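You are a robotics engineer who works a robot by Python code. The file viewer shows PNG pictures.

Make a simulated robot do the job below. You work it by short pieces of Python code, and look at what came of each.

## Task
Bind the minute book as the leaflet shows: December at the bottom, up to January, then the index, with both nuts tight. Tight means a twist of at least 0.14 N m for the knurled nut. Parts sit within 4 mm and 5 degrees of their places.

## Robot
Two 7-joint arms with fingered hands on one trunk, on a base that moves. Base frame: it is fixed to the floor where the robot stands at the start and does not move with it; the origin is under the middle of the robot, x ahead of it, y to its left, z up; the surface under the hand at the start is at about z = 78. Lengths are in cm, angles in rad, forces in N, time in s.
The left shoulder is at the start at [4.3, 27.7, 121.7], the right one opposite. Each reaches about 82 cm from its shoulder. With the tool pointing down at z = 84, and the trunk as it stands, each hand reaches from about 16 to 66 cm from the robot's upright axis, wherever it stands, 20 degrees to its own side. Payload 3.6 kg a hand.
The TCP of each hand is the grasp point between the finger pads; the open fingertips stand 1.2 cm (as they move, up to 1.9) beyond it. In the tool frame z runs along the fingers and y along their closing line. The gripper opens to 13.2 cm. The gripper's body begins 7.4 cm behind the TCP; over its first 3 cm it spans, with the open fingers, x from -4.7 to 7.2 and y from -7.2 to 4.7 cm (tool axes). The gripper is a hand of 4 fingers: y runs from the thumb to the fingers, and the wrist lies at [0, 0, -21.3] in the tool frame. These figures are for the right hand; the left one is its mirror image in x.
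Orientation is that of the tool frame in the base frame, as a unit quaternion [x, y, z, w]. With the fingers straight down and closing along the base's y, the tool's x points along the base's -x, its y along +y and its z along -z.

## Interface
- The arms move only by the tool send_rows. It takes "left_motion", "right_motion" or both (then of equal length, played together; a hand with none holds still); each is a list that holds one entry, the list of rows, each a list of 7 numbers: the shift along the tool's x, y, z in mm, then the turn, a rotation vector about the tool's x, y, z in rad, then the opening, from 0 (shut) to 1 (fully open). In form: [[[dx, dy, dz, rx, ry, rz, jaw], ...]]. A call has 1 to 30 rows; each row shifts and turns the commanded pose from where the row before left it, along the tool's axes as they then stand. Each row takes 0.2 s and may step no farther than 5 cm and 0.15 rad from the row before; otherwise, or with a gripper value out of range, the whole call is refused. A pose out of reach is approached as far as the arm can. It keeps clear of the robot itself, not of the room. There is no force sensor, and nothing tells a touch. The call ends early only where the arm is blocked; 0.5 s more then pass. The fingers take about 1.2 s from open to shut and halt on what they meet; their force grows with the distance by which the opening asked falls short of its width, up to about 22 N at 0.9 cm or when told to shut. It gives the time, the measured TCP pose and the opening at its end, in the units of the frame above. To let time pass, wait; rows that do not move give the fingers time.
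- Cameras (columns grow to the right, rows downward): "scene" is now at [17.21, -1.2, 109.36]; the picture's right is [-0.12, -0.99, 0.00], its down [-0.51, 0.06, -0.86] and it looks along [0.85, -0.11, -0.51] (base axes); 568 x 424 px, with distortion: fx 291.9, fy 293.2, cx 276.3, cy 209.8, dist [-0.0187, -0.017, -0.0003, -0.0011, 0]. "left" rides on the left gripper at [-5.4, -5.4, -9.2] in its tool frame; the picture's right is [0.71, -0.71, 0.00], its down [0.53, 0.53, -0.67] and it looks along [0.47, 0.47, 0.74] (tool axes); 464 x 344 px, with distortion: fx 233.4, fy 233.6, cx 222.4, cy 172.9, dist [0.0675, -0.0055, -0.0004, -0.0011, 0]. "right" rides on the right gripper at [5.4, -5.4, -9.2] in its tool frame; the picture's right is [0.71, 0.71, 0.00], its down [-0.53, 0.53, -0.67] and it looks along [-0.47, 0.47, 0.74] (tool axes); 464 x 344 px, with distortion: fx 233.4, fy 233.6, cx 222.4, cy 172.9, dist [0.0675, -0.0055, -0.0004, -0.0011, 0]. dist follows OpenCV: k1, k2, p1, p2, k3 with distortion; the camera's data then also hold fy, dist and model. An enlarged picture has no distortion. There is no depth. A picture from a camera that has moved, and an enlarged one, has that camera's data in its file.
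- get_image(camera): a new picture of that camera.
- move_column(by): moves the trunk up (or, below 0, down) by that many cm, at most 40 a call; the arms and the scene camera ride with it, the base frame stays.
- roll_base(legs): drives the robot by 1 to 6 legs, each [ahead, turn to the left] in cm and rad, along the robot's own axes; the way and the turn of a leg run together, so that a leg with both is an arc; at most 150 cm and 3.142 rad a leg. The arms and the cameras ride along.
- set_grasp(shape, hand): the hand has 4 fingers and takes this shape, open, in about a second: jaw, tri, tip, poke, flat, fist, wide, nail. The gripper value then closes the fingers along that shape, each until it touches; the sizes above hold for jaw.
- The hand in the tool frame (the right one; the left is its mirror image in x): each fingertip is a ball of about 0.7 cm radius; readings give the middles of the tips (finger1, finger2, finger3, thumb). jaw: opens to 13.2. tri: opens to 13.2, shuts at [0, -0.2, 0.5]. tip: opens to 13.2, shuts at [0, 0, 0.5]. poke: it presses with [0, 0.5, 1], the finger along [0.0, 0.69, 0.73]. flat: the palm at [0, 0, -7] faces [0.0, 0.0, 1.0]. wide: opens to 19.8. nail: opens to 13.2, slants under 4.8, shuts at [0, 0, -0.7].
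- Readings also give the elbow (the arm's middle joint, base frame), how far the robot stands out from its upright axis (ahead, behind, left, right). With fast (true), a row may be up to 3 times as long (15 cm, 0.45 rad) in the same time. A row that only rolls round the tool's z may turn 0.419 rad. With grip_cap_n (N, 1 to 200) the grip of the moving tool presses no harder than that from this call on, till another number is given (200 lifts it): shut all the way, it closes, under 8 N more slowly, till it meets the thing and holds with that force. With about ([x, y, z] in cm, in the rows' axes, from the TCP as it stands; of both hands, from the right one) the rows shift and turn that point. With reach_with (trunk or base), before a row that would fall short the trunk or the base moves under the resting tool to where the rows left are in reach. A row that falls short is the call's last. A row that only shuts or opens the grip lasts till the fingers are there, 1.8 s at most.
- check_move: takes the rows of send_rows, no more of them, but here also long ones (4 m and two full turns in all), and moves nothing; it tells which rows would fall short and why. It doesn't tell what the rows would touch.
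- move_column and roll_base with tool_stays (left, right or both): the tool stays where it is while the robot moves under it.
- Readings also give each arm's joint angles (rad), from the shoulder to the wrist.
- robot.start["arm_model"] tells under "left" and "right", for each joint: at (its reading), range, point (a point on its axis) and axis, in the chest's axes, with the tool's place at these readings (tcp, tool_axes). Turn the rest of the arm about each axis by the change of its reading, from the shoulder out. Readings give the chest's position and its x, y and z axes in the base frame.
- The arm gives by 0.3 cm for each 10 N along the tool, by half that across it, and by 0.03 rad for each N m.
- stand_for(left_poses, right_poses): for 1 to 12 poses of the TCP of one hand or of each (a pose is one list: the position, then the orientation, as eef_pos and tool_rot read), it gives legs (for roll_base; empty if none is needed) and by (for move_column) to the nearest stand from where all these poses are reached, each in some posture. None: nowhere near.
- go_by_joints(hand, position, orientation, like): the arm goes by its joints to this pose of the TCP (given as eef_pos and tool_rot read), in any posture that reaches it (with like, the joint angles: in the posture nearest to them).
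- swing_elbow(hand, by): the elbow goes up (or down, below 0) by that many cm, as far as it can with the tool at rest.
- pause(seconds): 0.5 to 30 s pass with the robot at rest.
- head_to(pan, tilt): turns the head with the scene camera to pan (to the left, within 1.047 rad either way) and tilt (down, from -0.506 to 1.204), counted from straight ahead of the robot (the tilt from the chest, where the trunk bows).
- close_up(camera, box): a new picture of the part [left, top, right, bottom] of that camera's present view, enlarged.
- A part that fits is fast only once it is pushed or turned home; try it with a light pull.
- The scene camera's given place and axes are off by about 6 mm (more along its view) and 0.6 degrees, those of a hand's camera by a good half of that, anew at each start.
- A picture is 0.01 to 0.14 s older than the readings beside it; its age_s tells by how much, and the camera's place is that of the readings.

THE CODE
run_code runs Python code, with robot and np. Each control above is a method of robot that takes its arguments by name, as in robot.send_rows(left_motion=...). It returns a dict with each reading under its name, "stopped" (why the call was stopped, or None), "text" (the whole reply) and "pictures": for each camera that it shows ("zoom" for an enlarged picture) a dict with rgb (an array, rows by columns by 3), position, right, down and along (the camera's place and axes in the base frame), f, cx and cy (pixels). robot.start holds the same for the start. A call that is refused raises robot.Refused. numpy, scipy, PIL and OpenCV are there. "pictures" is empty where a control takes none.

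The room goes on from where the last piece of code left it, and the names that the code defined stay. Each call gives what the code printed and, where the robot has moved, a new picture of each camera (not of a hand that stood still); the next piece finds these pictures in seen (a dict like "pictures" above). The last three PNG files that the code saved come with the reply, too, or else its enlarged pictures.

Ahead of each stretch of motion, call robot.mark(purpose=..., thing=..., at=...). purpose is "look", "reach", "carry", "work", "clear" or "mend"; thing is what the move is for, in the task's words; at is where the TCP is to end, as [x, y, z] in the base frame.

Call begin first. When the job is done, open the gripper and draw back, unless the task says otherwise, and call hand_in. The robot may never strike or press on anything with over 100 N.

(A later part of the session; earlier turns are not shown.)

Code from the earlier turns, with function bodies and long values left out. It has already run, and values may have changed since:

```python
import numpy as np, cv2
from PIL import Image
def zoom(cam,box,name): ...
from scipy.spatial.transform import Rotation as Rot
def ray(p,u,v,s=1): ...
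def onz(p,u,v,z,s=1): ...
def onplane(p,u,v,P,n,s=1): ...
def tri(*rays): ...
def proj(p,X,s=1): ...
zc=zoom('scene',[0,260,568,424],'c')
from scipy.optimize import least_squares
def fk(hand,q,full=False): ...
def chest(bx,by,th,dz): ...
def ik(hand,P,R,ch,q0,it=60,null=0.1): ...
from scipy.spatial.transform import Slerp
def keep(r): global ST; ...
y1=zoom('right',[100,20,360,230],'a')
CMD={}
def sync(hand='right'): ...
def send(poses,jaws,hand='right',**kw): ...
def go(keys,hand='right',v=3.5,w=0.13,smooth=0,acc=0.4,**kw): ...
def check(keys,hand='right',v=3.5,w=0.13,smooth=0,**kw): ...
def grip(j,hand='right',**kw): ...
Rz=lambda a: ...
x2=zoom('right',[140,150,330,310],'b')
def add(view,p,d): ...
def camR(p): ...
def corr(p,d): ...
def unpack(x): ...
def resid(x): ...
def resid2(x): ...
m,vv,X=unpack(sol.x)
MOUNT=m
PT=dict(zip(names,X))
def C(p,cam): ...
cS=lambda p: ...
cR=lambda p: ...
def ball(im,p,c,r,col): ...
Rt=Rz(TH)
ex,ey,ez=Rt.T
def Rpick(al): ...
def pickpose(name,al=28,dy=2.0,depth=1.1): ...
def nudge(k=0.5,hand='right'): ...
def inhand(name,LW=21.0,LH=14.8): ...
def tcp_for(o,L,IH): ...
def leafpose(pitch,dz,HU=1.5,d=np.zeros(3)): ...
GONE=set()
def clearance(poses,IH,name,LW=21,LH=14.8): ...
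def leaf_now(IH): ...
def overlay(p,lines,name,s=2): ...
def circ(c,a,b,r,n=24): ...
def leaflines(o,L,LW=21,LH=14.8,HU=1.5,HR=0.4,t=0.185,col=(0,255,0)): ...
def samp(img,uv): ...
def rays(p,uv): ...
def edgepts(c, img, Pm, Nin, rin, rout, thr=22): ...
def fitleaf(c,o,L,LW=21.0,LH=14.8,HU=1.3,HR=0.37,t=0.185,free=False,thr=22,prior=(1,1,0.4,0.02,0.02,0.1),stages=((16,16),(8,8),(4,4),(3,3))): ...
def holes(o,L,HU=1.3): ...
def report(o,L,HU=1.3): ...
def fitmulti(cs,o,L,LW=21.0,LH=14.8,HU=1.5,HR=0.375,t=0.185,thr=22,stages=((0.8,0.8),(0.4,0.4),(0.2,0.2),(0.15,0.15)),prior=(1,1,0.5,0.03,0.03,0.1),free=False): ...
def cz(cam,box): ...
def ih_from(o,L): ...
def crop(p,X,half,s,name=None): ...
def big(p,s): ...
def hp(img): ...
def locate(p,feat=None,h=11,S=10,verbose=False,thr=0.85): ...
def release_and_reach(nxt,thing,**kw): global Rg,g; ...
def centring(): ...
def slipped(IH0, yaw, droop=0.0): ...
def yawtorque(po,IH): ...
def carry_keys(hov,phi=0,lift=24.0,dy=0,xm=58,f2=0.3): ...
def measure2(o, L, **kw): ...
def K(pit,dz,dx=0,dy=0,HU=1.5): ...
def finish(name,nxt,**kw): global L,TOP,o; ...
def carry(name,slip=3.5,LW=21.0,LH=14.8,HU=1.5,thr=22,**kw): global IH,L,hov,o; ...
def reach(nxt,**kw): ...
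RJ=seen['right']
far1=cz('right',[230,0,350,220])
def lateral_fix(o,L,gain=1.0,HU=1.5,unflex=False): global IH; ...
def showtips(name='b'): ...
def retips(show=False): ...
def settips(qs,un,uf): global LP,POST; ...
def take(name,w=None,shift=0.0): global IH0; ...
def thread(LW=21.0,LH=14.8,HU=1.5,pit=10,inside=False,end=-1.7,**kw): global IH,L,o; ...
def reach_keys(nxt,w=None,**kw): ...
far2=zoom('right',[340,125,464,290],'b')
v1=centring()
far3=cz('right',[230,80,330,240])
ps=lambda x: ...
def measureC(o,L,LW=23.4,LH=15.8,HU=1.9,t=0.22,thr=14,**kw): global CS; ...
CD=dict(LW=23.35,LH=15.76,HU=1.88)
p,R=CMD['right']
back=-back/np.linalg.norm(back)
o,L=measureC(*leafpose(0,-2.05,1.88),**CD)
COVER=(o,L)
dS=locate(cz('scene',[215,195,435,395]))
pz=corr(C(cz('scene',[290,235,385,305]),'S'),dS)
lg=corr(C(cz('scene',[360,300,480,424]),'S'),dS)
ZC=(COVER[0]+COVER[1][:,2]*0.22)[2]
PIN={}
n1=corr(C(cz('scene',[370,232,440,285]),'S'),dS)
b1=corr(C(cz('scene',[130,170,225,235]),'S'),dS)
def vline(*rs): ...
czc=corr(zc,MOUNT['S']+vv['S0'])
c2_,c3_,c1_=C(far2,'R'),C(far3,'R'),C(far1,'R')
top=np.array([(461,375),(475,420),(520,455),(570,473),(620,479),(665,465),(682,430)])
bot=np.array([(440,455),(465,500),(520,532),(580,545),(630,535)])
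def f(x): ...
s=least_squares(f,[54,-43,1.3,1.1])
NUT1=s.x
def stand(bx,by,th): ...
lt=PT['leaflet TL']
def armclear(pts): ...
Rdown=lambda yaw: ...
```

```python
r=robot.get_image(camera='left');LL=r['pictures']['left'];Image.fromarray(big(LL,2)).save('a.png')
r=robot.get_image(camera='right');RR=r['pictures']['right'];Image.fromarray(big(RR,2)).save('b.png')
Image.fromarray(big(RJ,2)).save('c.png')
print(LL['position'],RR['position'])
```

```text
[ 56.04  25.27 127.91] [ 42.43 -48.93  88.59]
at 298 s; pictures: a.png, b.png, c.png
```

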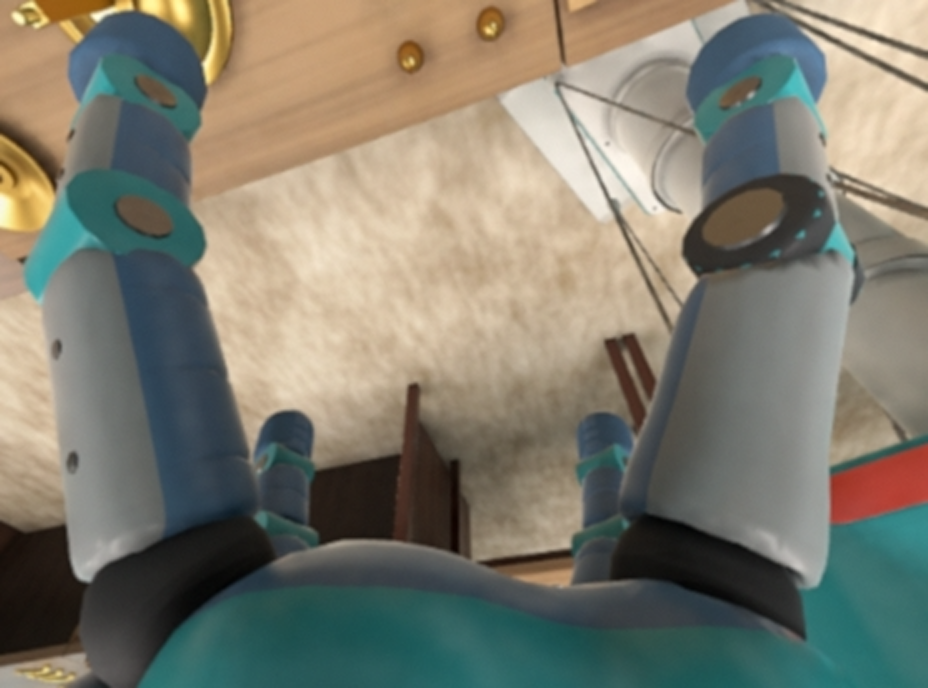

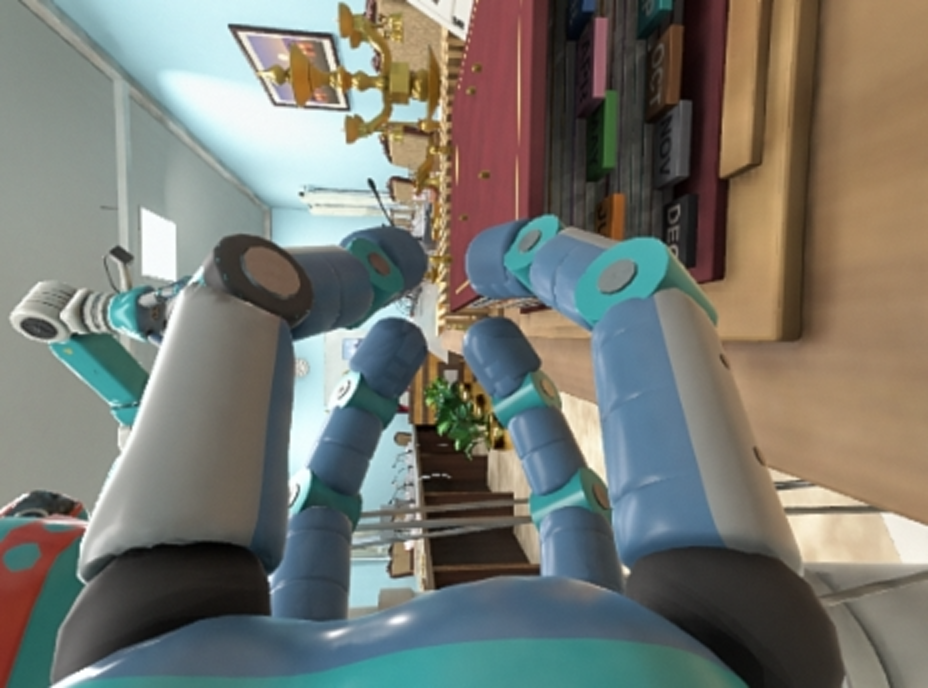

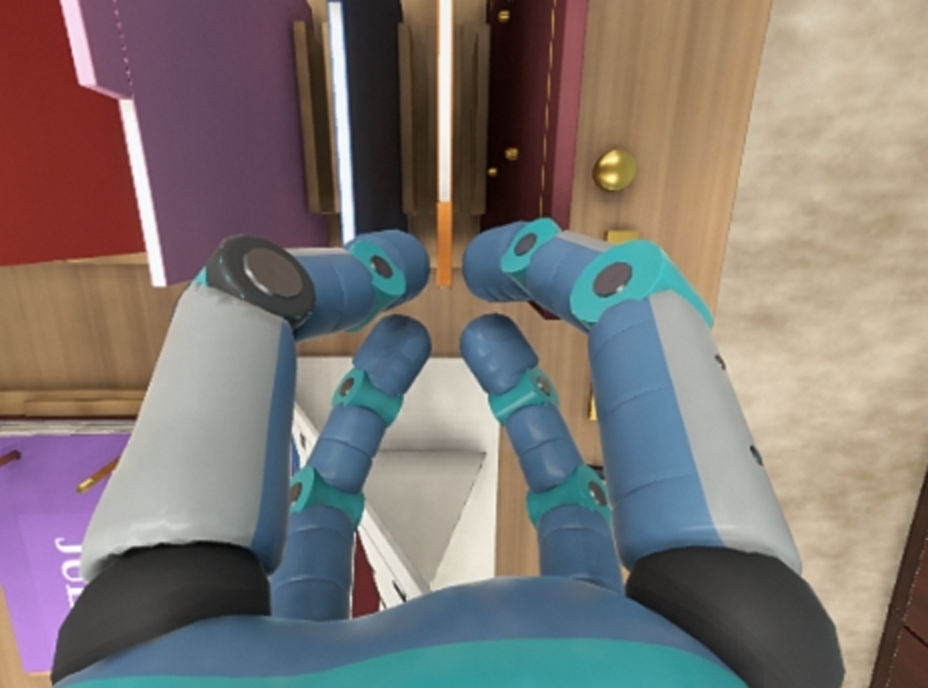

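```python
B0=np.array([14.25,-2.81,0]);Rb=Rz(0.405);tob=lambda X:Rb.T@(X-B0)
print('desk foot',onz(LL,412,385,0,2),'legs',onz(LL,615,340,0,2))
cr=C(RR,'R')
def lineplane(p,a,b,s=2):
    o,d1=ray(p,*a,s);_,d2=ray(p,*b,s);n=np.cross(d1,d2);return o,n/np.linalg.norm(n)
# front left stay seen by the left camera, and the stays seen by the right camera, at table height
for ab in [((365,512),(525,502)),((365,525),(525,520)),((365,541),(500,527))]:
    o,n=lineplane(cr,*ab)
    for nm,ab2 in (('B',((557,87),(670,325))),('A',((557,87),(695,132)))):
        o2,n2=lineplane(LL,*ab2);out=[]
        for z in (25,77,105):
            X=np.linalg.solve(np.array([n,n2,ez]),[n@o,n2@o2,z]);out.append(tob(X)[:2].round(0))
        print(nm,out)
o,d=ray(cr,850,565,2);d2=d[:2]/np.linalg.norm(d[:2]);v=B0[:2]-o[:2];print('column radius',abs(d2[0]*v[1]-d2[1]*v[0]))
LEGS=np.array([(43.5,13.5),(48,13.5),(41,-47.5),(45,-47.4),(43.5,18),(41,-52)])
def drive(p,legs,n=25):
    x,y,th=p;out=[]
    for a,t in legs:
        for k in range(n):
            x+=a/n*np.cos(th+t/n/2);y+=a/n*np.sin(th+t/n/2);th+=t/n;out.append((x,y,th))
    return np.array(out)
def legclear(tr):
    c,s=np.cos(tr[:,2])[:,None],np.sin(tr[:,2])[:,None];dx=LEGS[:,0]-tr[:,:1];dy=LEGS[:,1]-tr[:,1:2]
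    qx=np.abs(c*dx+s*dy)-25.5;qy=np.abs(-s*dx+c*dy)-21.5
    return (np.hypot(np.maximum(qx,0),np.maximum(qy,0))+np.minimum(np.maximum(qx,qy),0)).min()
from scipy.optimize import minimize
def findlegs(p0,p1,tries=12,want=4.5,nl=3):
    rng=np.random.default_rng(0);best=[]
    def cost(z):
        lg=z.reshape(-1,2);tr=drive(p0,lg,12);e=tr[-1]-p1
        return np.hypot(lg[:,0],25*lg[:,1]).sum()+30*(e[0]**2+e[1]**2+(30*e[2])**2)+20*max(0,want-legclear(tr))**2+20*max(0,tr[:,0].max()-max(p1[0],p0[0]))**2
    for k in range(tries):
        s=minimize(cost,(rng.normal(size=(nl,2))*[15,0.7]).ravel(),method='BFGS',options={'maxiter':60});best.append((round(s.fun,1),s.x.reshape(-1,2).round(2).tolist(),round(legclear(drive(p0,s.x.reshape(-1,2))),1)))
    return sorted(best)[:4]
for b in findlegs((14.25,-2.81,0.405),np.array([24.5,-13,1.08])):print(b)
```

```text
desk foot [-65.57  87.36   0.  ] legs [-71.02   9.21   0.  ]
B [array([17., 11.]), array([15., 13.]), array([14., 15.])]
A [array([17., 11.]), array([14., -1.]), array([12., -7.])]
B [array([13., 12.]), array([13., 14.]), array([13., 15.])]
A [array([13.,  9.]), array([12., -2.]), array([11., -7.])]
B [array([15., 11.]), array([12., 14.]), array([10., 15.])]
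A [array([15., 11.]), array([11., -2.]), array([ 9., -9.])]
column radius 7.32790087683647
(np.float64(96.1), [[-16.65, -0.69], [20.86, -0.5], [10.27, 1.86]], np.float64(3.8))
(np.float64(162.3), [[-23.62, 3.02], [-1.34, -2.76], [7.13, 0.42]], np.float64(3.3))
(np.float64(174.3), [[-11.35, -2.92], [33.99, 3.04], [2.81, 0.56]], np.float64(2.4))
(np.float64(191.2), [[-7.28, 1.92], [-15.51, 0.28], [5.73, -1.53]], np.float64(2.3))
at 298 s; pictures: none, as the robot has not moved
```

```python
def stayclear(tr):
    m=99
    for sx,sy in((14,-14),(14,14),(-14,-15),(-14,15)):
        x=tr[:,0]+sx*np.cos(tr[:,2])-sy*np.sin(tr[:,2]);y=tr[:,1]+sx*np.sin(tr[:,2])+sy*np.cos(tr[:,2])
        m=min(m,(41.0+y*0.045-x).min())
    return m
def findlegs(p0,p1,tries=16,want=4.5,nl=3):
    rng=np.random.default_rng(1);best=[]
    def cost(z):
        lg=z.reshape(-1,2)*[20,1];tr=drive(p0,lg,12);e=tr[-1]-p1
        return np.hypot(lg[:,0],25*lg[:,1]).sum()+10*(e[0]**2+e[1]**2+(30*e[2])**2)+20*max(0,want-legclear(tr))**2+20*max(0,1.8-stayclear(tr))**2
    for k in range(tries):
        s=minimize(cost,rng.normal(size=nl*2)*0.8,method='BFGS',options={'maxiter':120});lg=s.x.reshape(-1,2)*[20,1];tr=drive(p0,lg)
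        best.append((round(float(s.fun),1),lg.round(2).tolist(),round(float(legclear(tr)),1),round(float(stayclear(tr)),1),tr[-1].round(2).tolist()))
    return sorted(best)[:6]
for b in findlegs((14.25,-2.81,0.405),np.array([21.3,-13.5,1.31])):print(b)
ch=chest(21.3,-13.5,1.31,10)
for n,P in [('bar',[94.7,-7.1,79.2]),('nut2',[94.2,4.7,79.2]),('label',[94,-24,79.2]),('emb',[94,-35,79.2])]:
    for yaw in (-2.4,-0.8,0.8,2.4):
        q,e,pts=ik('right',P,Rdown(yaw),ch,[0.8,0.8,-0.5,1.3,-1,1.2,-1.5 if yaw<0 or yaw>2 else 1.5],it=50);print(n,yaw,q,round(e,1),round(armclear(pts),1),pts[3].round(0))
```

```text
(110.5, [[-8.84, 1.61], [-30.26, -0.99], [28.19, 0.29]], 4.2, 2.6, [21.03, -13.42, 1.31])
(110.5, [[-8.83, 1.61], [-30.32, -0.99], [28.24, 0.28]], 4.2, 2.6, [21.02, -13.42, 1.31])
(111.5, [[-12.96, 1.69], [-25.7, -1.13], [27.29, 0.34]], 3.8, 2.6, [21.11, -13.4, 1.31])
(115.8, [[-6.32, 1.79], [-16.64, -0.35], [9.71, -0.54]], 3.0, 1.4, [19.93, -13.45, 1.3])
(120.2, [[-22.84, -0.47], [23.0, -0.68], [9.61, 2.06]], 6.4, 1.2, [20.36, -13.34, 1.31])
(172.6, [[-33.85, 1.62], [-44.69, -0.27], [60.68, -0.46]], 4.1, 2.4, [20.54, -13.45, 1.29])
bar -2.4 [ 0.16  1.31 -0.9   1.02 -1.39  0.8  -1.44] 0.0 7.4 [ 79. -21. 120.]
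bar -0.8 [ 0.11  1.28 -0.77  1.02 -1.47  0.85 -3.  ] 0.9 7.1 [ 79. -22. 119.]
bar 0.8 [ 0.18  1.32 -0.93  1.02 -1.36  0.79  1.64] 0.0 7.5 [ 79. -21. 120.]
bar 2.4 [ 0.2   1.33 -0.98  1.03 -1.33  0.77  0.03] 0.0 7.6 [ 79. -21. 121.]
nut2 -2.4 [ 0.51  1.1  -1.04  0.74 -1.45  0.94 -1.41] 0.0 7.3 [ 77. -12. 117.]
nut2 -0.8 [ 0.5   1.1  -0.99  0.73 -1.49  0.96 -3.  ] 0.1 7.1 [ 77. -12. 117.]
nut2 0.8 [ 0.52  1.11 -1.06  0.74 -1.44  0.94  1.68] 0.0 7.4 [ 77. -12. 117.]
nut2 2.4 [ 0.53  1.11 -1.11  0.74 -1.4   0.92  0.07] 0.0 7.5 [ 78. -12. 118.]
label -2.4 [-0.36  1.41 -0.67  1.12 -1.1   0.6  -1.79] 0.0 8.0 [ 78. -30. 123.]
label -0.8 [-0.51  1.21 -0.17  1.11 -1.53  0.84 -3.  ] 9.0 6.2 [ 75. -34. 120.]
label 0.8 [-0.31  1.44 -0.79  1.12 -1.    0.56  1.25] 0.0 8.2 [ 78. -30. 124.]
label 2.4 [-0.22  1.47 -0.95  1.12 -0.87  0.52 -0.41] 0.0 8.5 [ 79. -28. 125.]
emb -2.4 [-0.64  1.24 -0.31  0.93 -1.08  0.71 -2.13] 0.0 6.8 [ 74. -36. 121.]
emb -0.8 [-0.66  1.04  0.13  0.93 -1.55  0.92 -3.  ] 19.6 4.9 [ 71. -38. 118.]
emb 0.8 [-0.61  1.3  -0.46  0.94 -0.92  0.65  0.9 ] 0.0 7.3 [ 75. -35. 122.]
emb 2.4 [-0.58  1.32 -0.54  0.94 -0.83  0.63 -0.74] 0.0 7.5 [ 75. -35. 123.]
at 298 s; pictures: none, as the robot has not moved
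```

```python
robot.mark(purpose='reach',thing='binding bar',at=[94.7,-7.1,79.2])
p,R=CMD['right'];Rn=Rdown(-3.3);sl=Slerp([0,1],Rot.from_matrix([R,Rn]))
keys=[(p+[1,-1,9],sl(0.2).as_matrix(),0.25),(np.array([59,-32,112.]),Rn,5.6/13.2)]
check(keys,v=4,w=0.14,smooth=4)
go(keys,v=4,w=0.14,smooth=4)
print(ST['right_joint angles'],ST['right_elbow'],ST['stands out'])
r=keep(robot.roll_base(legs=[[-8.84,1.61],[-30.26,-0.99]]));print(r['stopped'],r['robot x, y, heading'],drive((14.25,-2.81,0.405),[[-8.84,1.61],[-30.26,-0.99]])[-1])
```

```text
16 every row is in reach
right fingertips at the last pose, as now bent (base frame): [[60.6, -32.2, 111.3], [58.8, -33.7, 111.3], [57.4, -31.7, 111.3], [59.3, -30.3, 111.2]]
t 301.9 rows 16 pos [ 59.27 -31.94 111.9 ] err [ 0.27  0.06 -0.1 ] rot err deg [ 0.1  -0.24 -0.1 ] w 5.5 stopped None
[0.024, 1.508, 0.122, 2.199, -1.541, 1.721, -0.367] [42.4, -55.28, 128.83] [52.6, 25.9, 46.6, 66.2]
None [10.32, -39.73, 1.027] [  9.98 -39.22   1.02]
at 309 s; pictures: scene, right, left
```

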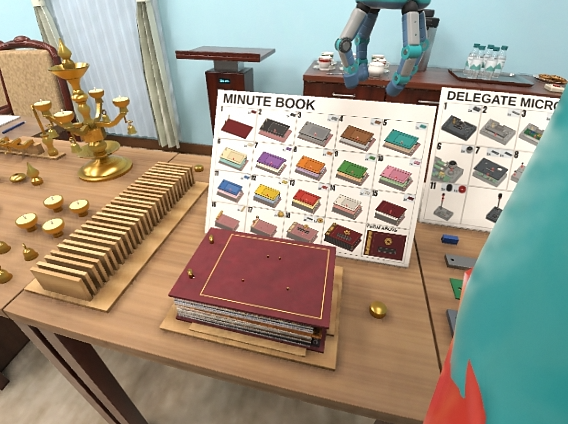

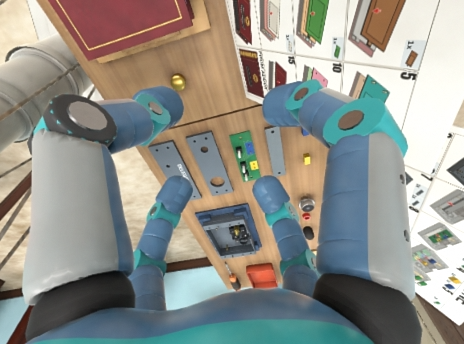

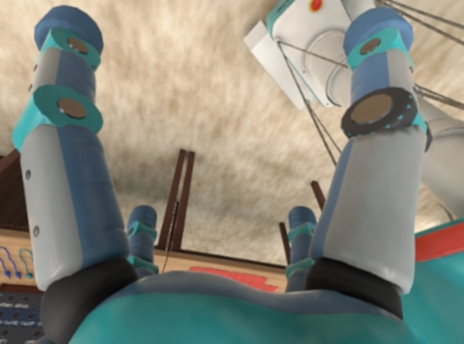

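```python
def marks(p,pts,name,s=2,r=4):
    im=big(p,s).copy()
    for X in pts:
        u=proj(p,X,s)[0]
        if np.all(np.abs(u)<5000):cv2.circle(im,(int(round(u[0]*16)),int(round(u[1]*16))),r*16,(0,255,0),1,cv2.LINE_AA,4)
    Image.fromarray(im).save(name+'.png')
def covpt(u,v,n=0.22): return COVER[0]+COVER[1]@[u,v,n]
KN=lambda:[PT['post near tip'],PT['post far tip'],*PIN.values(),covpt(0,-7.88),covpt(0,7.88),covpt(23.35,-7.88),covpt(23.35,7.88),np.r_[NUT1[:2],79.3],PT['jig NL'],PT['jig NR']]
q=C(cz('scene',[150,210,400,390]),'S');marks(q,KN(),'a')
q=C(cz('right',[60,0,260,110]),'R');marks(q,KN(),'b')
q=C(seen['scene'],'S');marks(q,[np.array([43.5,13.5,z]) for z in(70,50,30)]+[np.array([48,13.5,z]) for z in(70,50,30)],'c')
```

```text
at 309 s; pictures: a.png, b.png, c.png
```

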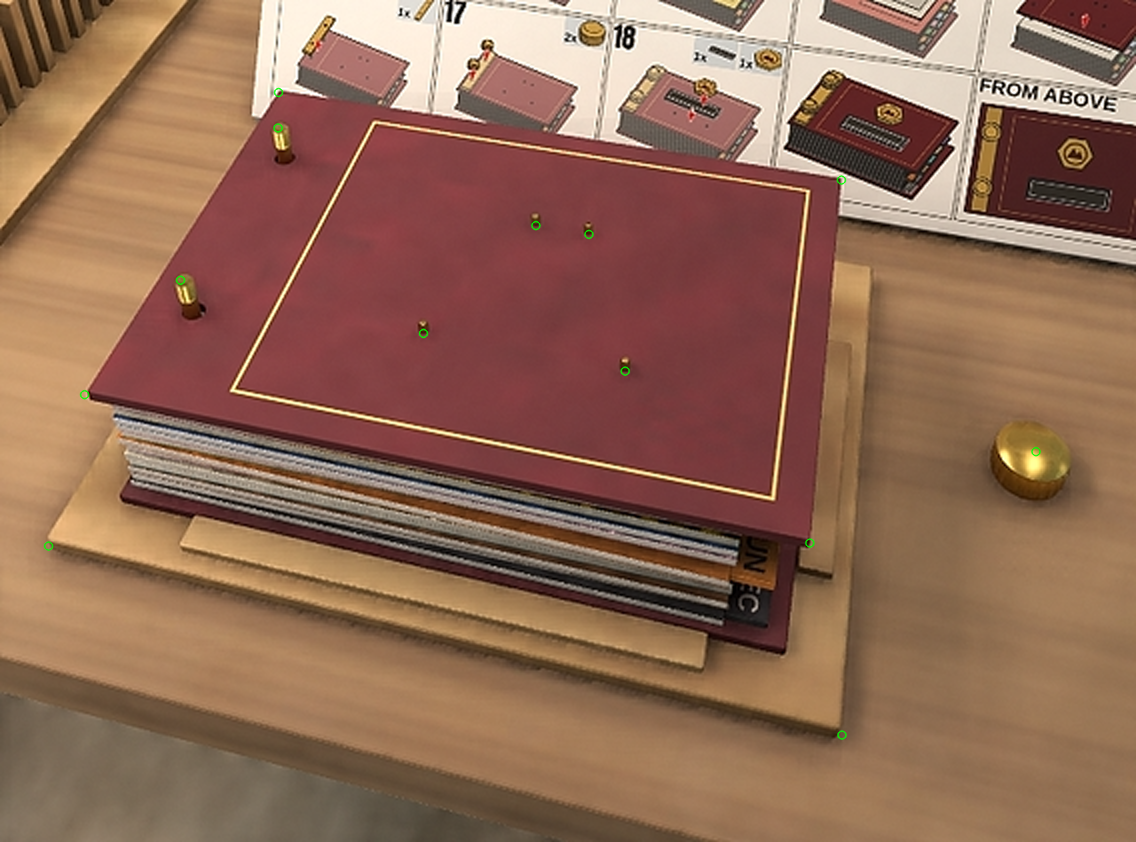

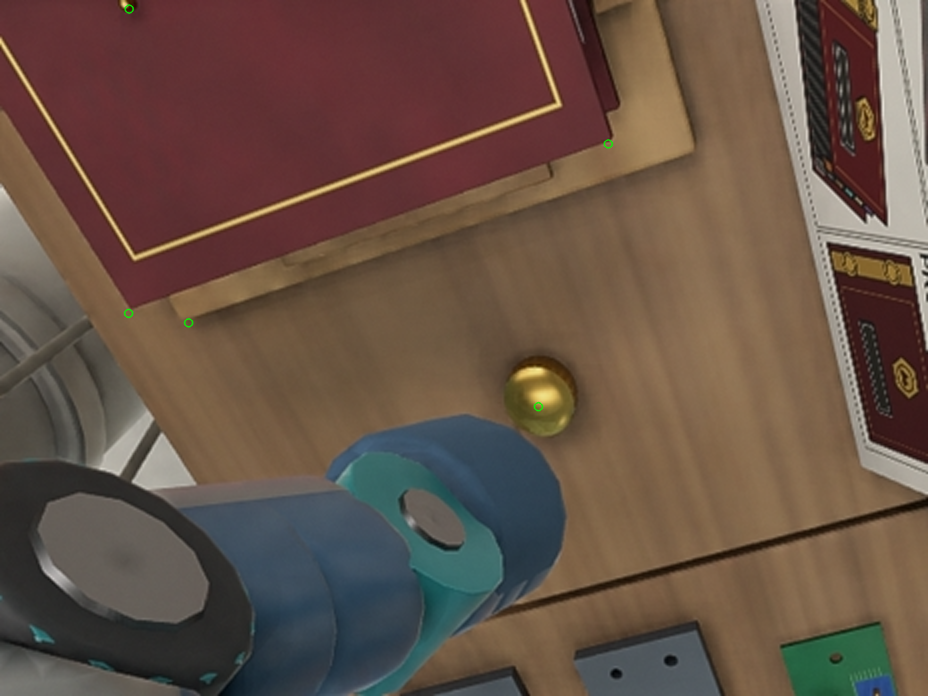

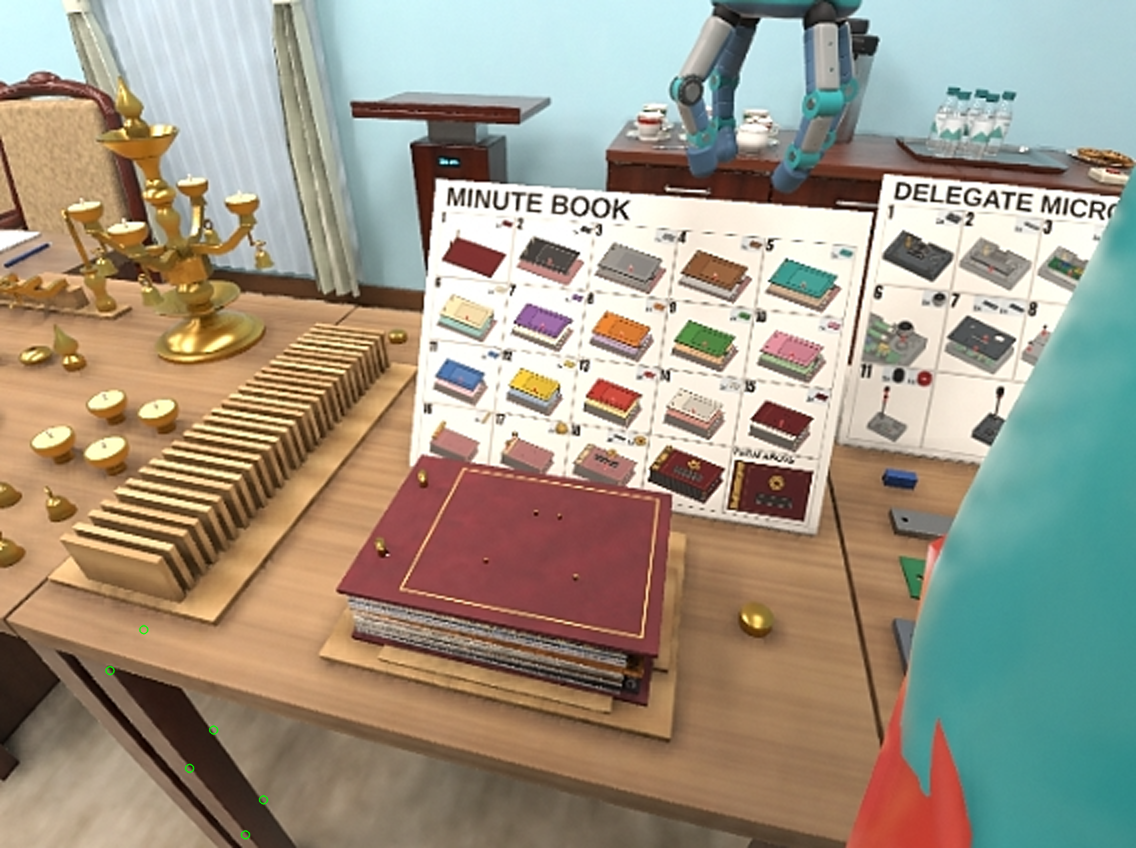

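```python
def arc_to(x,y):
    bx,by,th=ST['robot x, y, heading'];d=np.array([x-bx,y-by]);b=np.arctan2(d[1],d[0]);a=(b-th+np.pi)%(2*np.pi)-np.pi;Ld=np.linalg.norm(d)
    if abs(a)>np.pi/2: a=(a+2*np.pi)%(2*np.pi)-np.pi;Ld=-Ld
    lg=[[float(Ld*(a/np.sin(a) if abs(a)>1e-6 else 1)),float(2*a)]];tr=drive((bx,by,th),lg);print('leg',np.round(lg,3).tolist(),'end',tr[-1],'legs',legclear(tr).round(1),'stays',round(stayclear(tr),1));return lg
def roll(legs):
    r=keep(robot.roll_base(legs=legs));print(r['stopped'],r['robot x, y, heading'],r['right_eef_pos']);sync('right');sync('left');return r
roll(arc_to(21.0,-13.8))
p,R=CMD['right'];print(Rot.from_matrix(R@Rdown(0).T).as_rotvec(),ST['right_joint angles'])
```

```text
leg [[28.153, 0.306]] end [ 21.   -13.8    1.33] legs 6.3 stays 2.9
None [21.56, -14.24, 1.332] [72.04, 4.67, 111.97]
[ 0.    0.01 -2.37] [0.021, 1.508, 0.124, 2.203, -1.541, 1.719, -0.367]
at 312 s; pictures: scene, right, left
```

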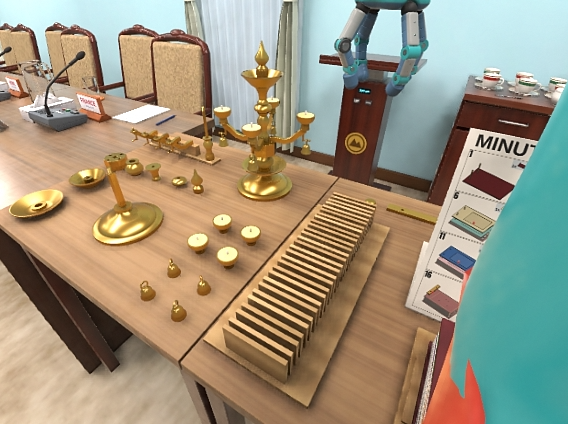

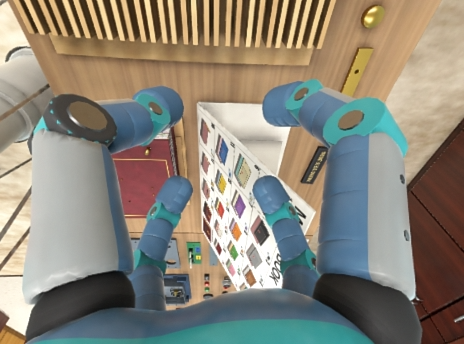

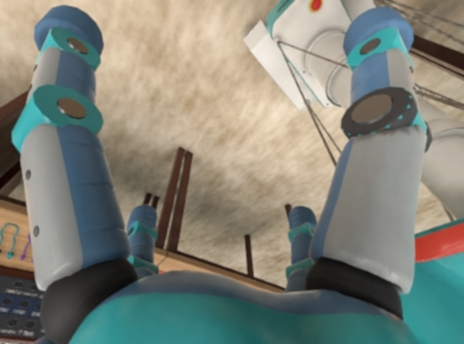

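```python
far4=cz('right',[270,0,420,230])
BARc=np.array([94.68,-7.1,78.77]);bdir=np.array([94.88-94.56,8.05,0]);bdir/=np.linalg.norm(bdir);byaw=np.arctan2(bdir[1],bdir[0])
Rcam=lambda az:Rdown(az-np.radians(225))   # tool down, camera standing out toward azimuth az
Rb_=Rcam(byaw)
keys=[(np.array([92,1,107.]),Rb_),(np.array([94.7,-7.1,94.]),Rb_)]
check(keys,smooth=4)
go(keys,v=3.5,smooth=4)
def armpts(hand='right'):
    c=np.array(ST['chest position']);Cc=np.array(ST['chest axes']).T
    P,T,pts,_=fk(hand,ST[hand+'_joint angles'],True);return (Cc@pts.T).T+c
print(ST['right_joint angles'],ST['right_elbow'],armpts()[5],armclear(armpts()))
```

```text
12 every row is in reach
right fingertips at the last pose, as now bent (base frame): [[97.2, -4.8, 93.3], [97.0, -9.6, 93.4], [92.1, -9.5, 93.3], [92.4, -4.6, 93.4]]
t 314.8 rows 12 pos [94.71 -7.19 93.82] err [ 0.01 -0.09 -0.18] rot err deg [-0.07 -0.15 -0.01] w 5.53 stopped None
[-0.358, 1.25, 0.202, 1.412, -1.833, 1.379, -1.302] [77.34, -29.49, 121.53] [ 94.66  -7.36 115.2 ] 14.515724159954505
at 315 s; pictures: scene, right, 718_zoom.png
```

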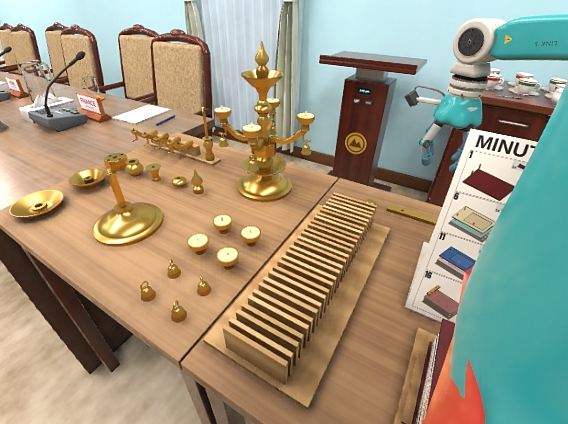

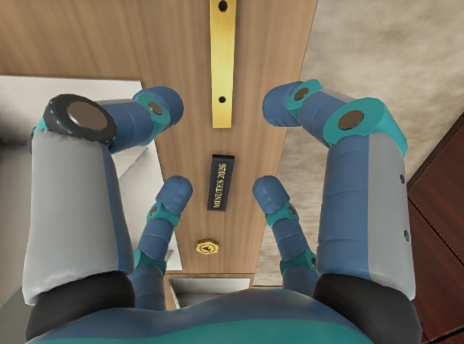

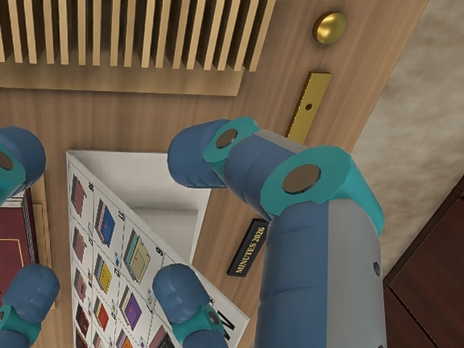

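```python
e1=C(zoom('right',[150,0,300,135],'a'),'R');e2=C(zoom('right',[160,148,280,265],'b'),'R');e3=C(zoom('right',[170,220,247,277],'c'),'R')
sh=armpts()[1];print('shoulder',sh)
def elbow_circle(sh,w,n=73):
    d=w-sh;D=np.linalg.norm(d);d/=D;a=(31.3**2-28.9**2+D*D)/(2*D);r=np.sqrt(max(31.3**2-a*a,0));up=ez-d*d[2];up/=np.linalg.norm(up);sd=np.cross(d,up)
    return [(round(np.degrees(t)),sh+d*a+r*(np.cos(t)*up+np.sin(t)*sd)) for t in np.radians([-30,0,20,40,60,80])]
for zt in (93.8,79.2):
    w=np.array([94.7,-7.1,zt+21.3])
    for t,e in elbow_circle(sh,w):
        pts=np.zeros((7,3));pts[3]=e;pts[5]=w;print(zt,t,e,round(armclear(pts),1))
```

```text
shoulder [ 49.23 -19.39 130.62]
93.8 -30 [ 75.54  -3.45 136.42] 16.5
93.8 0 [ 78.45 -11.49 138.59] 16.5
93.8 20 [ 79.66 -17.2  137.61] 16.5
93.8 40 [ 80.1  -22.39 134.8 ] 16.5
93.8 60 [ 79.73 -26.44 130.5 ] 16.4
93.8 80 [ 78.58 -28.85 125.22] 15.8
79.2 -30 [ 76.58  -6.22 123.  ] 7.6
79.2 0 [ 78.81 -11.39 124.26] 8.2
79.2 20 [ 79.46 -15.17 123.69] 8.3
79.2 40 [ 79.33 -18.68 122.06] 8.0
79.2 60 [ 78.44 -21.5  119.56] 7.1
79.2 80 [ 76.89 -23.29 116.5 ] 5.6
at 315 s; pictures: a.png, b.png, c.png
```

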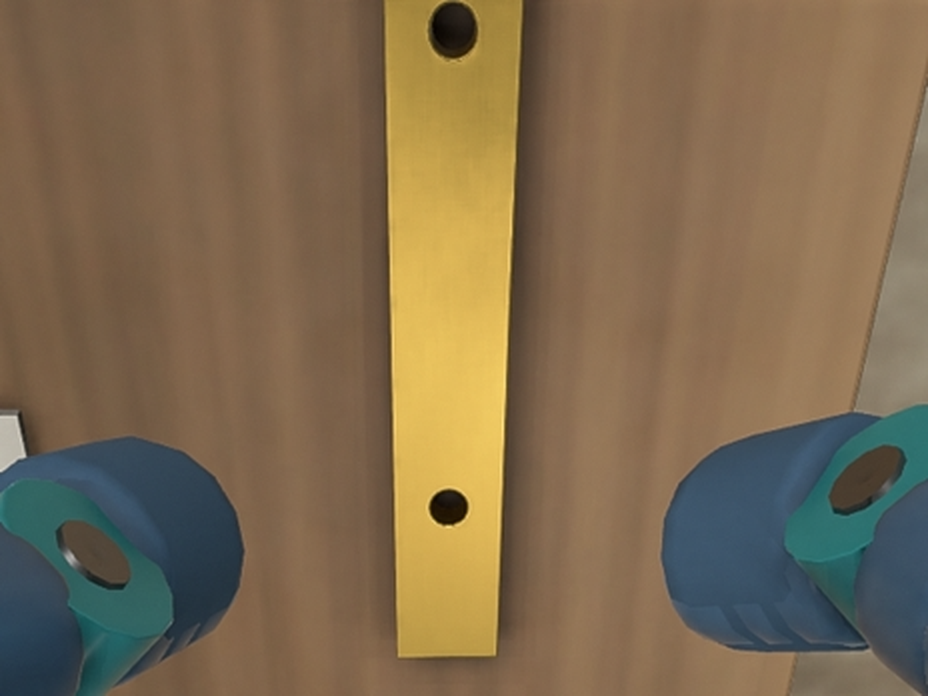

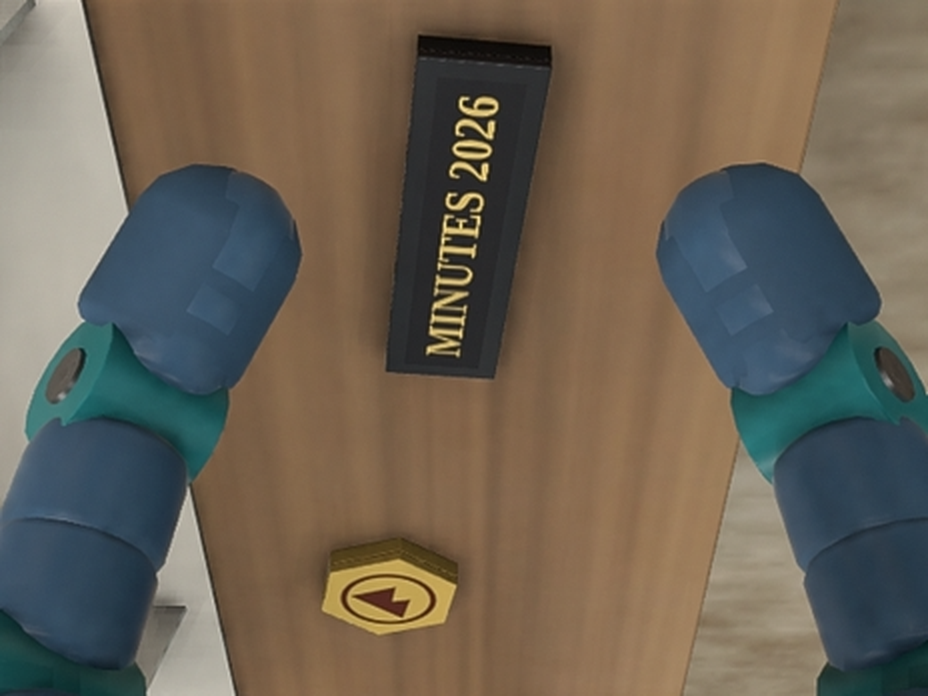

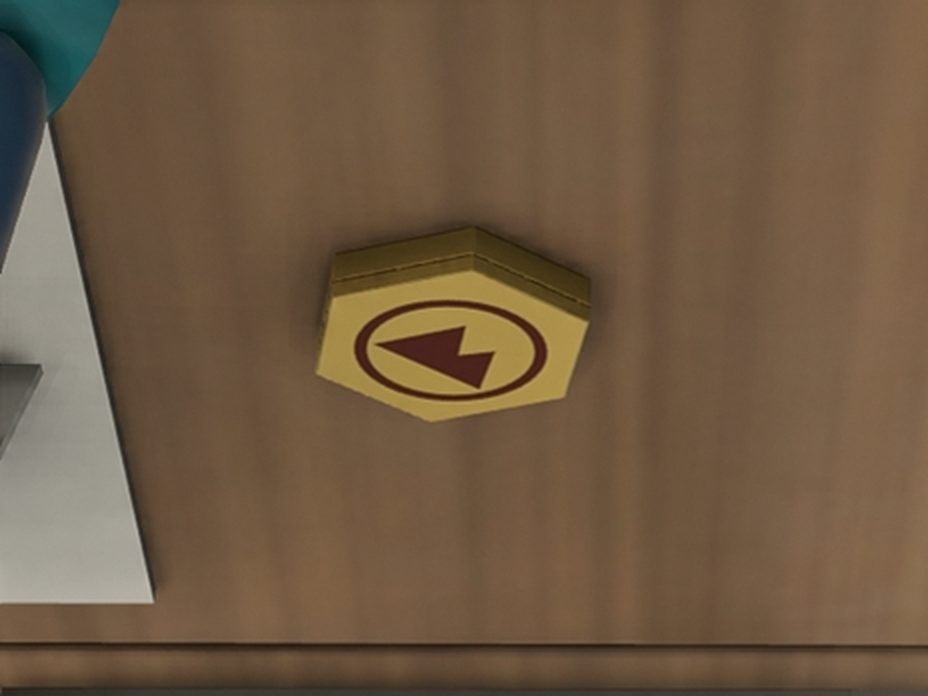

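```python
import inspect
print('bar holes', onz(e1,453,30,78.77,2) if False else '')
```

```text
bar holes
at 315 s; pictures: none, as the robot has not moved
```

```python
np.set_printoptions(precision=3,suppress=True)
print('bar holes',onz(e1,453,30,78.77,2),onz(e1,448,507,78.77,2),'corners',onz(e1,398,657,78.77,2),onz(e1,497,655,78.77,2))
for uv in [(416,56),(551,67),(495,378),(387,371)]: print('label',onz(e2,*uv,78.9,2))
for uv in [(418,35),(551,46)]: print('label b',onz(e2,*uv,78.0,2))
for uv in [(473,269),(589,321),(564,397),(433,421),(316,374),(331,297),(451,350)]: print('emb',onz(e3,*uv,78.9,2))
print(onz(e3,476,226,78.0,2))
for p,n in [(e1,'a'),(e2,'b'),(e3,'c')]: Image.fromarray(big(p,2)).save(n+'.png')
print(ST['text'])
```

```text
bar holes [94.978 -2.953 78.77 ] [ 94.555 -10.939  78.77 ] corners [ 93.303 -14.366  78.77 ] [ 95.487 -14.412  78.77 ]
label [ 92.921 -18.667  78.9  ]
label [ 95.853 -19.105  78.9  ]
label [ 94.265 -29.791  78.9  ]
label [ 91.374 -29.358  78.9  ]
label b [ 92.932 -18.781  78.   ]
label b [ 95.891 -19.224  78.   ]
emb [ 90.984 -38.567  78.9  ]
emb [ 92.702 -40.159  78.9  ]
emb [ 92.172 -42.465  78.9  ]
emb [ 89.957 -43.127  78.9  ]
emb [ 88.194 -41.548  78.9  ]
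emb [ 88.697 -39.259  78.9  ]
emb [ 90.443 -40.92   78.9  ]
[ 90.981 -38.785  78.   ]
t: 314.8
left_eef_pos: [18.03, 32.48, 118.68]
left_tool_rot: [-0.62, 0.784, -0.001, 0.0]
left_width: 13.2
left_shape: jaw
left_fingertips: [[-7.27, 0.01, 0.46], [-0.08, 7.36, 0.53], [7.37, -0.05, 0.57], [0.03, -7.27, 0.58]]
left_joint angles: [1.482, 0.798, -1.077, 1.733, -1.475, 1.745, -0.323]
left_elbow: [-9.96, 27.32, 135.0]
right_eef_pos: [94.71, -7.19, 93.82]
right_tool_rot: [0.931, 0.364, 0.001, 0.001]
right_width: 5.53
right_shape: jaw
right_fingertips: [[3.45, 0.01, 0.66], [-0.05, 3.4, 0.55], [-3.46, -0.02, 0.58], [0.01, -3.39, 0.54]]
right_joint angles: [-0.358, 1.25, 0.202, 1.412, -1.833, 1.379, -1.302]
right_elbow: [77.34, -29.49, 121.53]
right joints allow a turn about the tool's z of: [4.887, -1.745]
trunk travel left (down, up): [-58.0, 9.5]
robot x, y, heading: [21.56, -14.24, 1.332]
stands out: [52.6, 25.7, 46.6, 75.4]
chest position: [21.5, -14.01, 130.35]
chest axes: [[0.2312, 0.9729, -0.0028], [-0.9729, 0.2312, 0.0], [0.0007, 0.0027, 1.0]]
head pan, tilt: [-0.848, 0.618]
at 315 s; pictures: a.png, b.png, c.png
```

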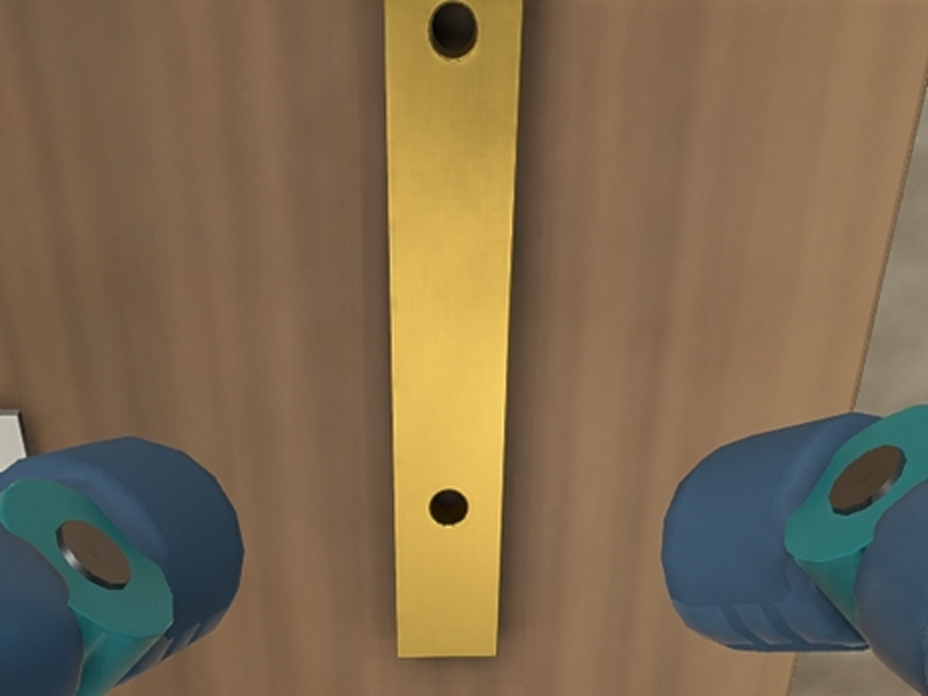

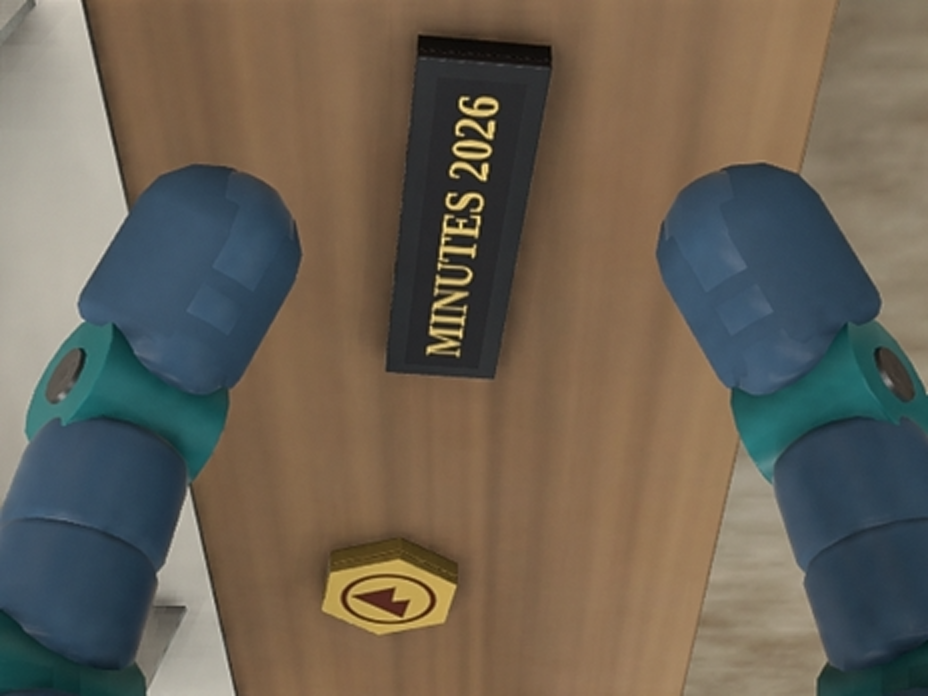

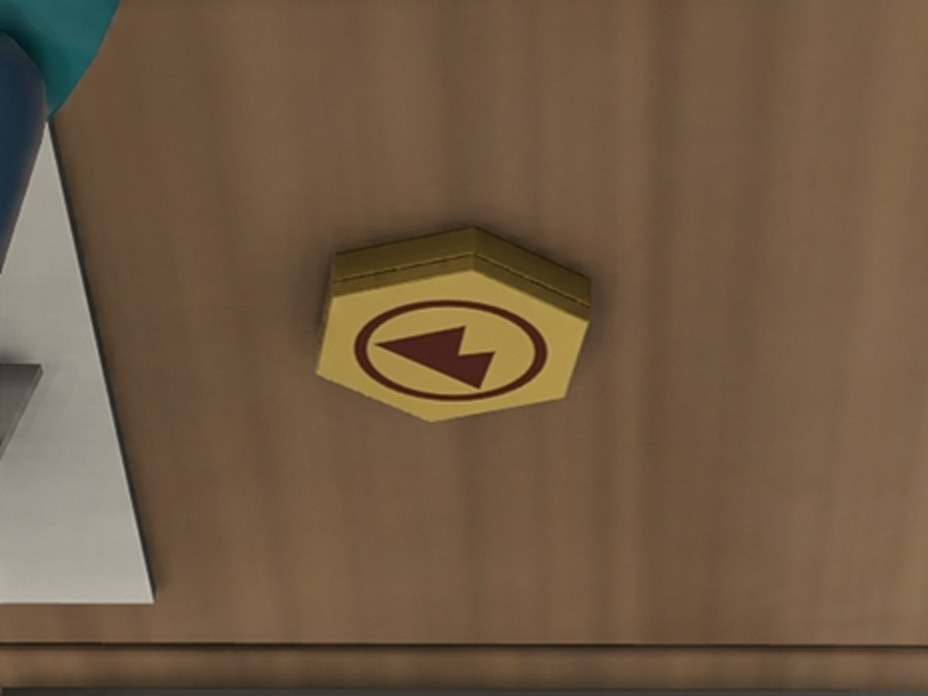

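```python
BARC=np.array([94.75,-7.0,78.77])
robot.mark(purpose='reach',thing='binding bar',at=[94.75,-7.0,79.2])
r=keep(robot.swing_elbow(hand='right',by=12));print(r['stopped'],r['right_elbow'],r['right_joint angles'],r['right_eef_pos'])
print('clear',armclear(armpts()))
sync('right')
print(byaw,np.degrees(byaw))
check([([94.75,-7.0,79.2],Rb_)])
```

```text
None [79.98, -24.99, 132.85] [-0.18, 1.698, -0.548, 1.424, -1.279, 0.888, -1.307] [94.7, -7.15, 93.87]
clear 16.687757316477015
1.5310656924521526 87.72360233478325
6 every row is in reach
right fingertips at the last pose, as now bent (base frame): [[97.2, -4.6, 78.6], [97.0, -9.4, 78.7], [92.2, -9.3, 78.6], [92.4, -4.5, 78.7]]
at 316 s; pictures: scene
```

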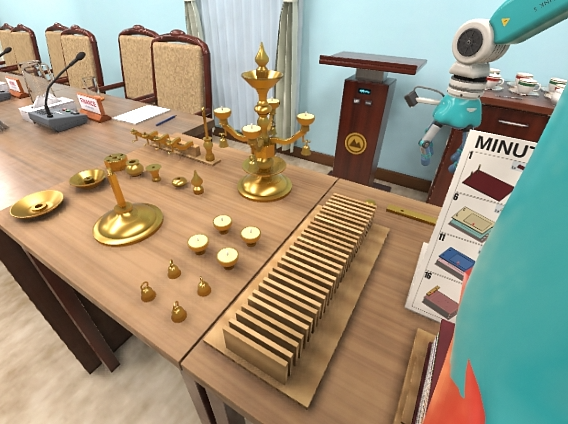

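```python
Rb_=Rcam(np.radians(87.2))
go([([94.75,-7.0,82.5],Rb_)],v=3.0)
print(ST['right_elbow'],ST['right_joint angles'],'clear',armclear(armpts()))
r=robot.get_image(camera='right');h1=C(r['pictures']['right'],'R')
marks(h1,[[94.978,-2.953,78.77],[94.555,-10.939,78.77]],'a',r=8)
```

```text
t 318.0 rows 6 pos [94.76 -6.68 82.39] err [ 0.01  0.32 -0.11] rot err deg [-0.083  0.214 -0.002] w 5.53 stopped None
[79.32, -23.09, 121.84] [0.012, 1.344, -0.665, 1.115, -1.492, 0.888, -1.37] clear 9.405719425102973
at 318 s; pictures: scene, right, a.png
```

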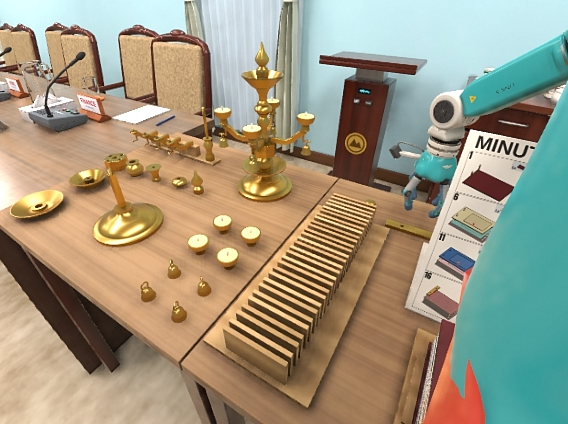

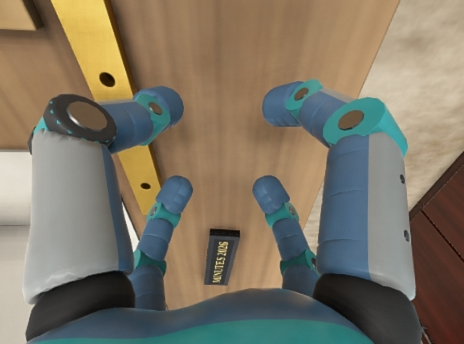

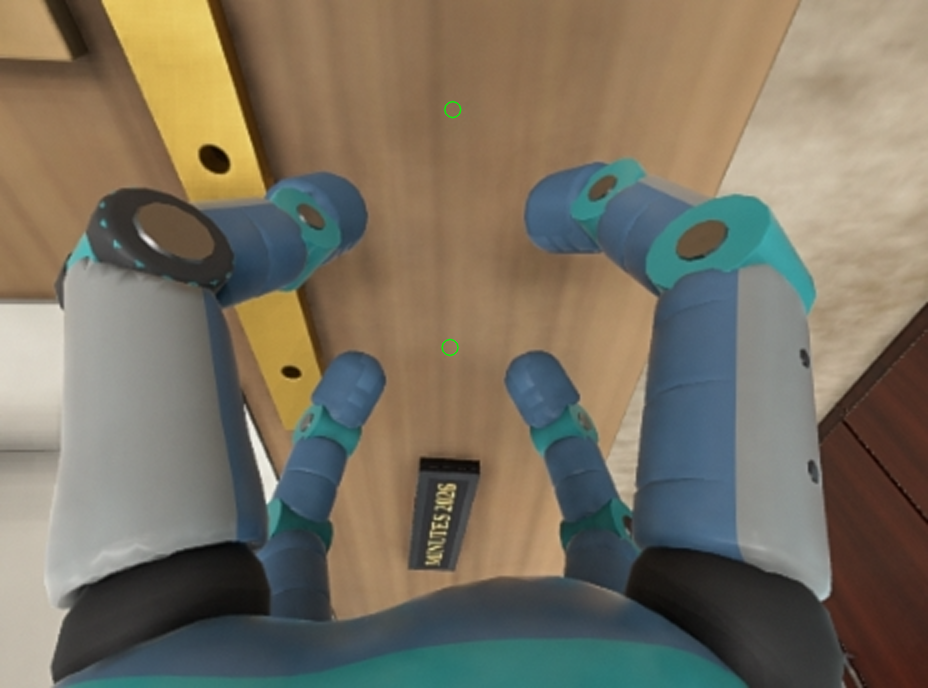

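```python
print(onz(h1,214,159,78.77,2),onz(h1,291,372,78.77,2))
print('leaflet base corner',onz(h1,0,300,78.3,2),onz(h1,243,400,78.3,2),onz(h1,275,490,78.3,2),onz(h1,60,300,78.3,2))
print('rack corner',onz(h1,72,55,78.6,2),onz(h1,85,58,78.0,2))
print('label',onz(h1,419,472,78.9,2),onz(h1,479,475,78.9,2))
z1=C(zoom('scene',[350,170,470,260],'a'),'S')
z2=C(zoom('right',[0,0,232,172],'b'),'R')
z3=C(zoom('right',[60,130,220,250],'c'),'R')
```

```text
[88.62  -3.915 78.77 ] [ 88.415 -11.928  78.77 ]
leaflet base corner [79.654 -8.499 78.3  ] [ 85.755 -13.924  78.3  ] [ 85.072 -20.884  78.3  ] [81.521 -8.571 78.3  ]
rack corner [86.288 -1.617 78.6  ] [86.149 -1.783 78.   ]
label [ 92.741 -18.805  78.9  ] [ 95.606 -19.207  78.9  ]
at 318 s; pictures: a.png, b.png, c.png
```

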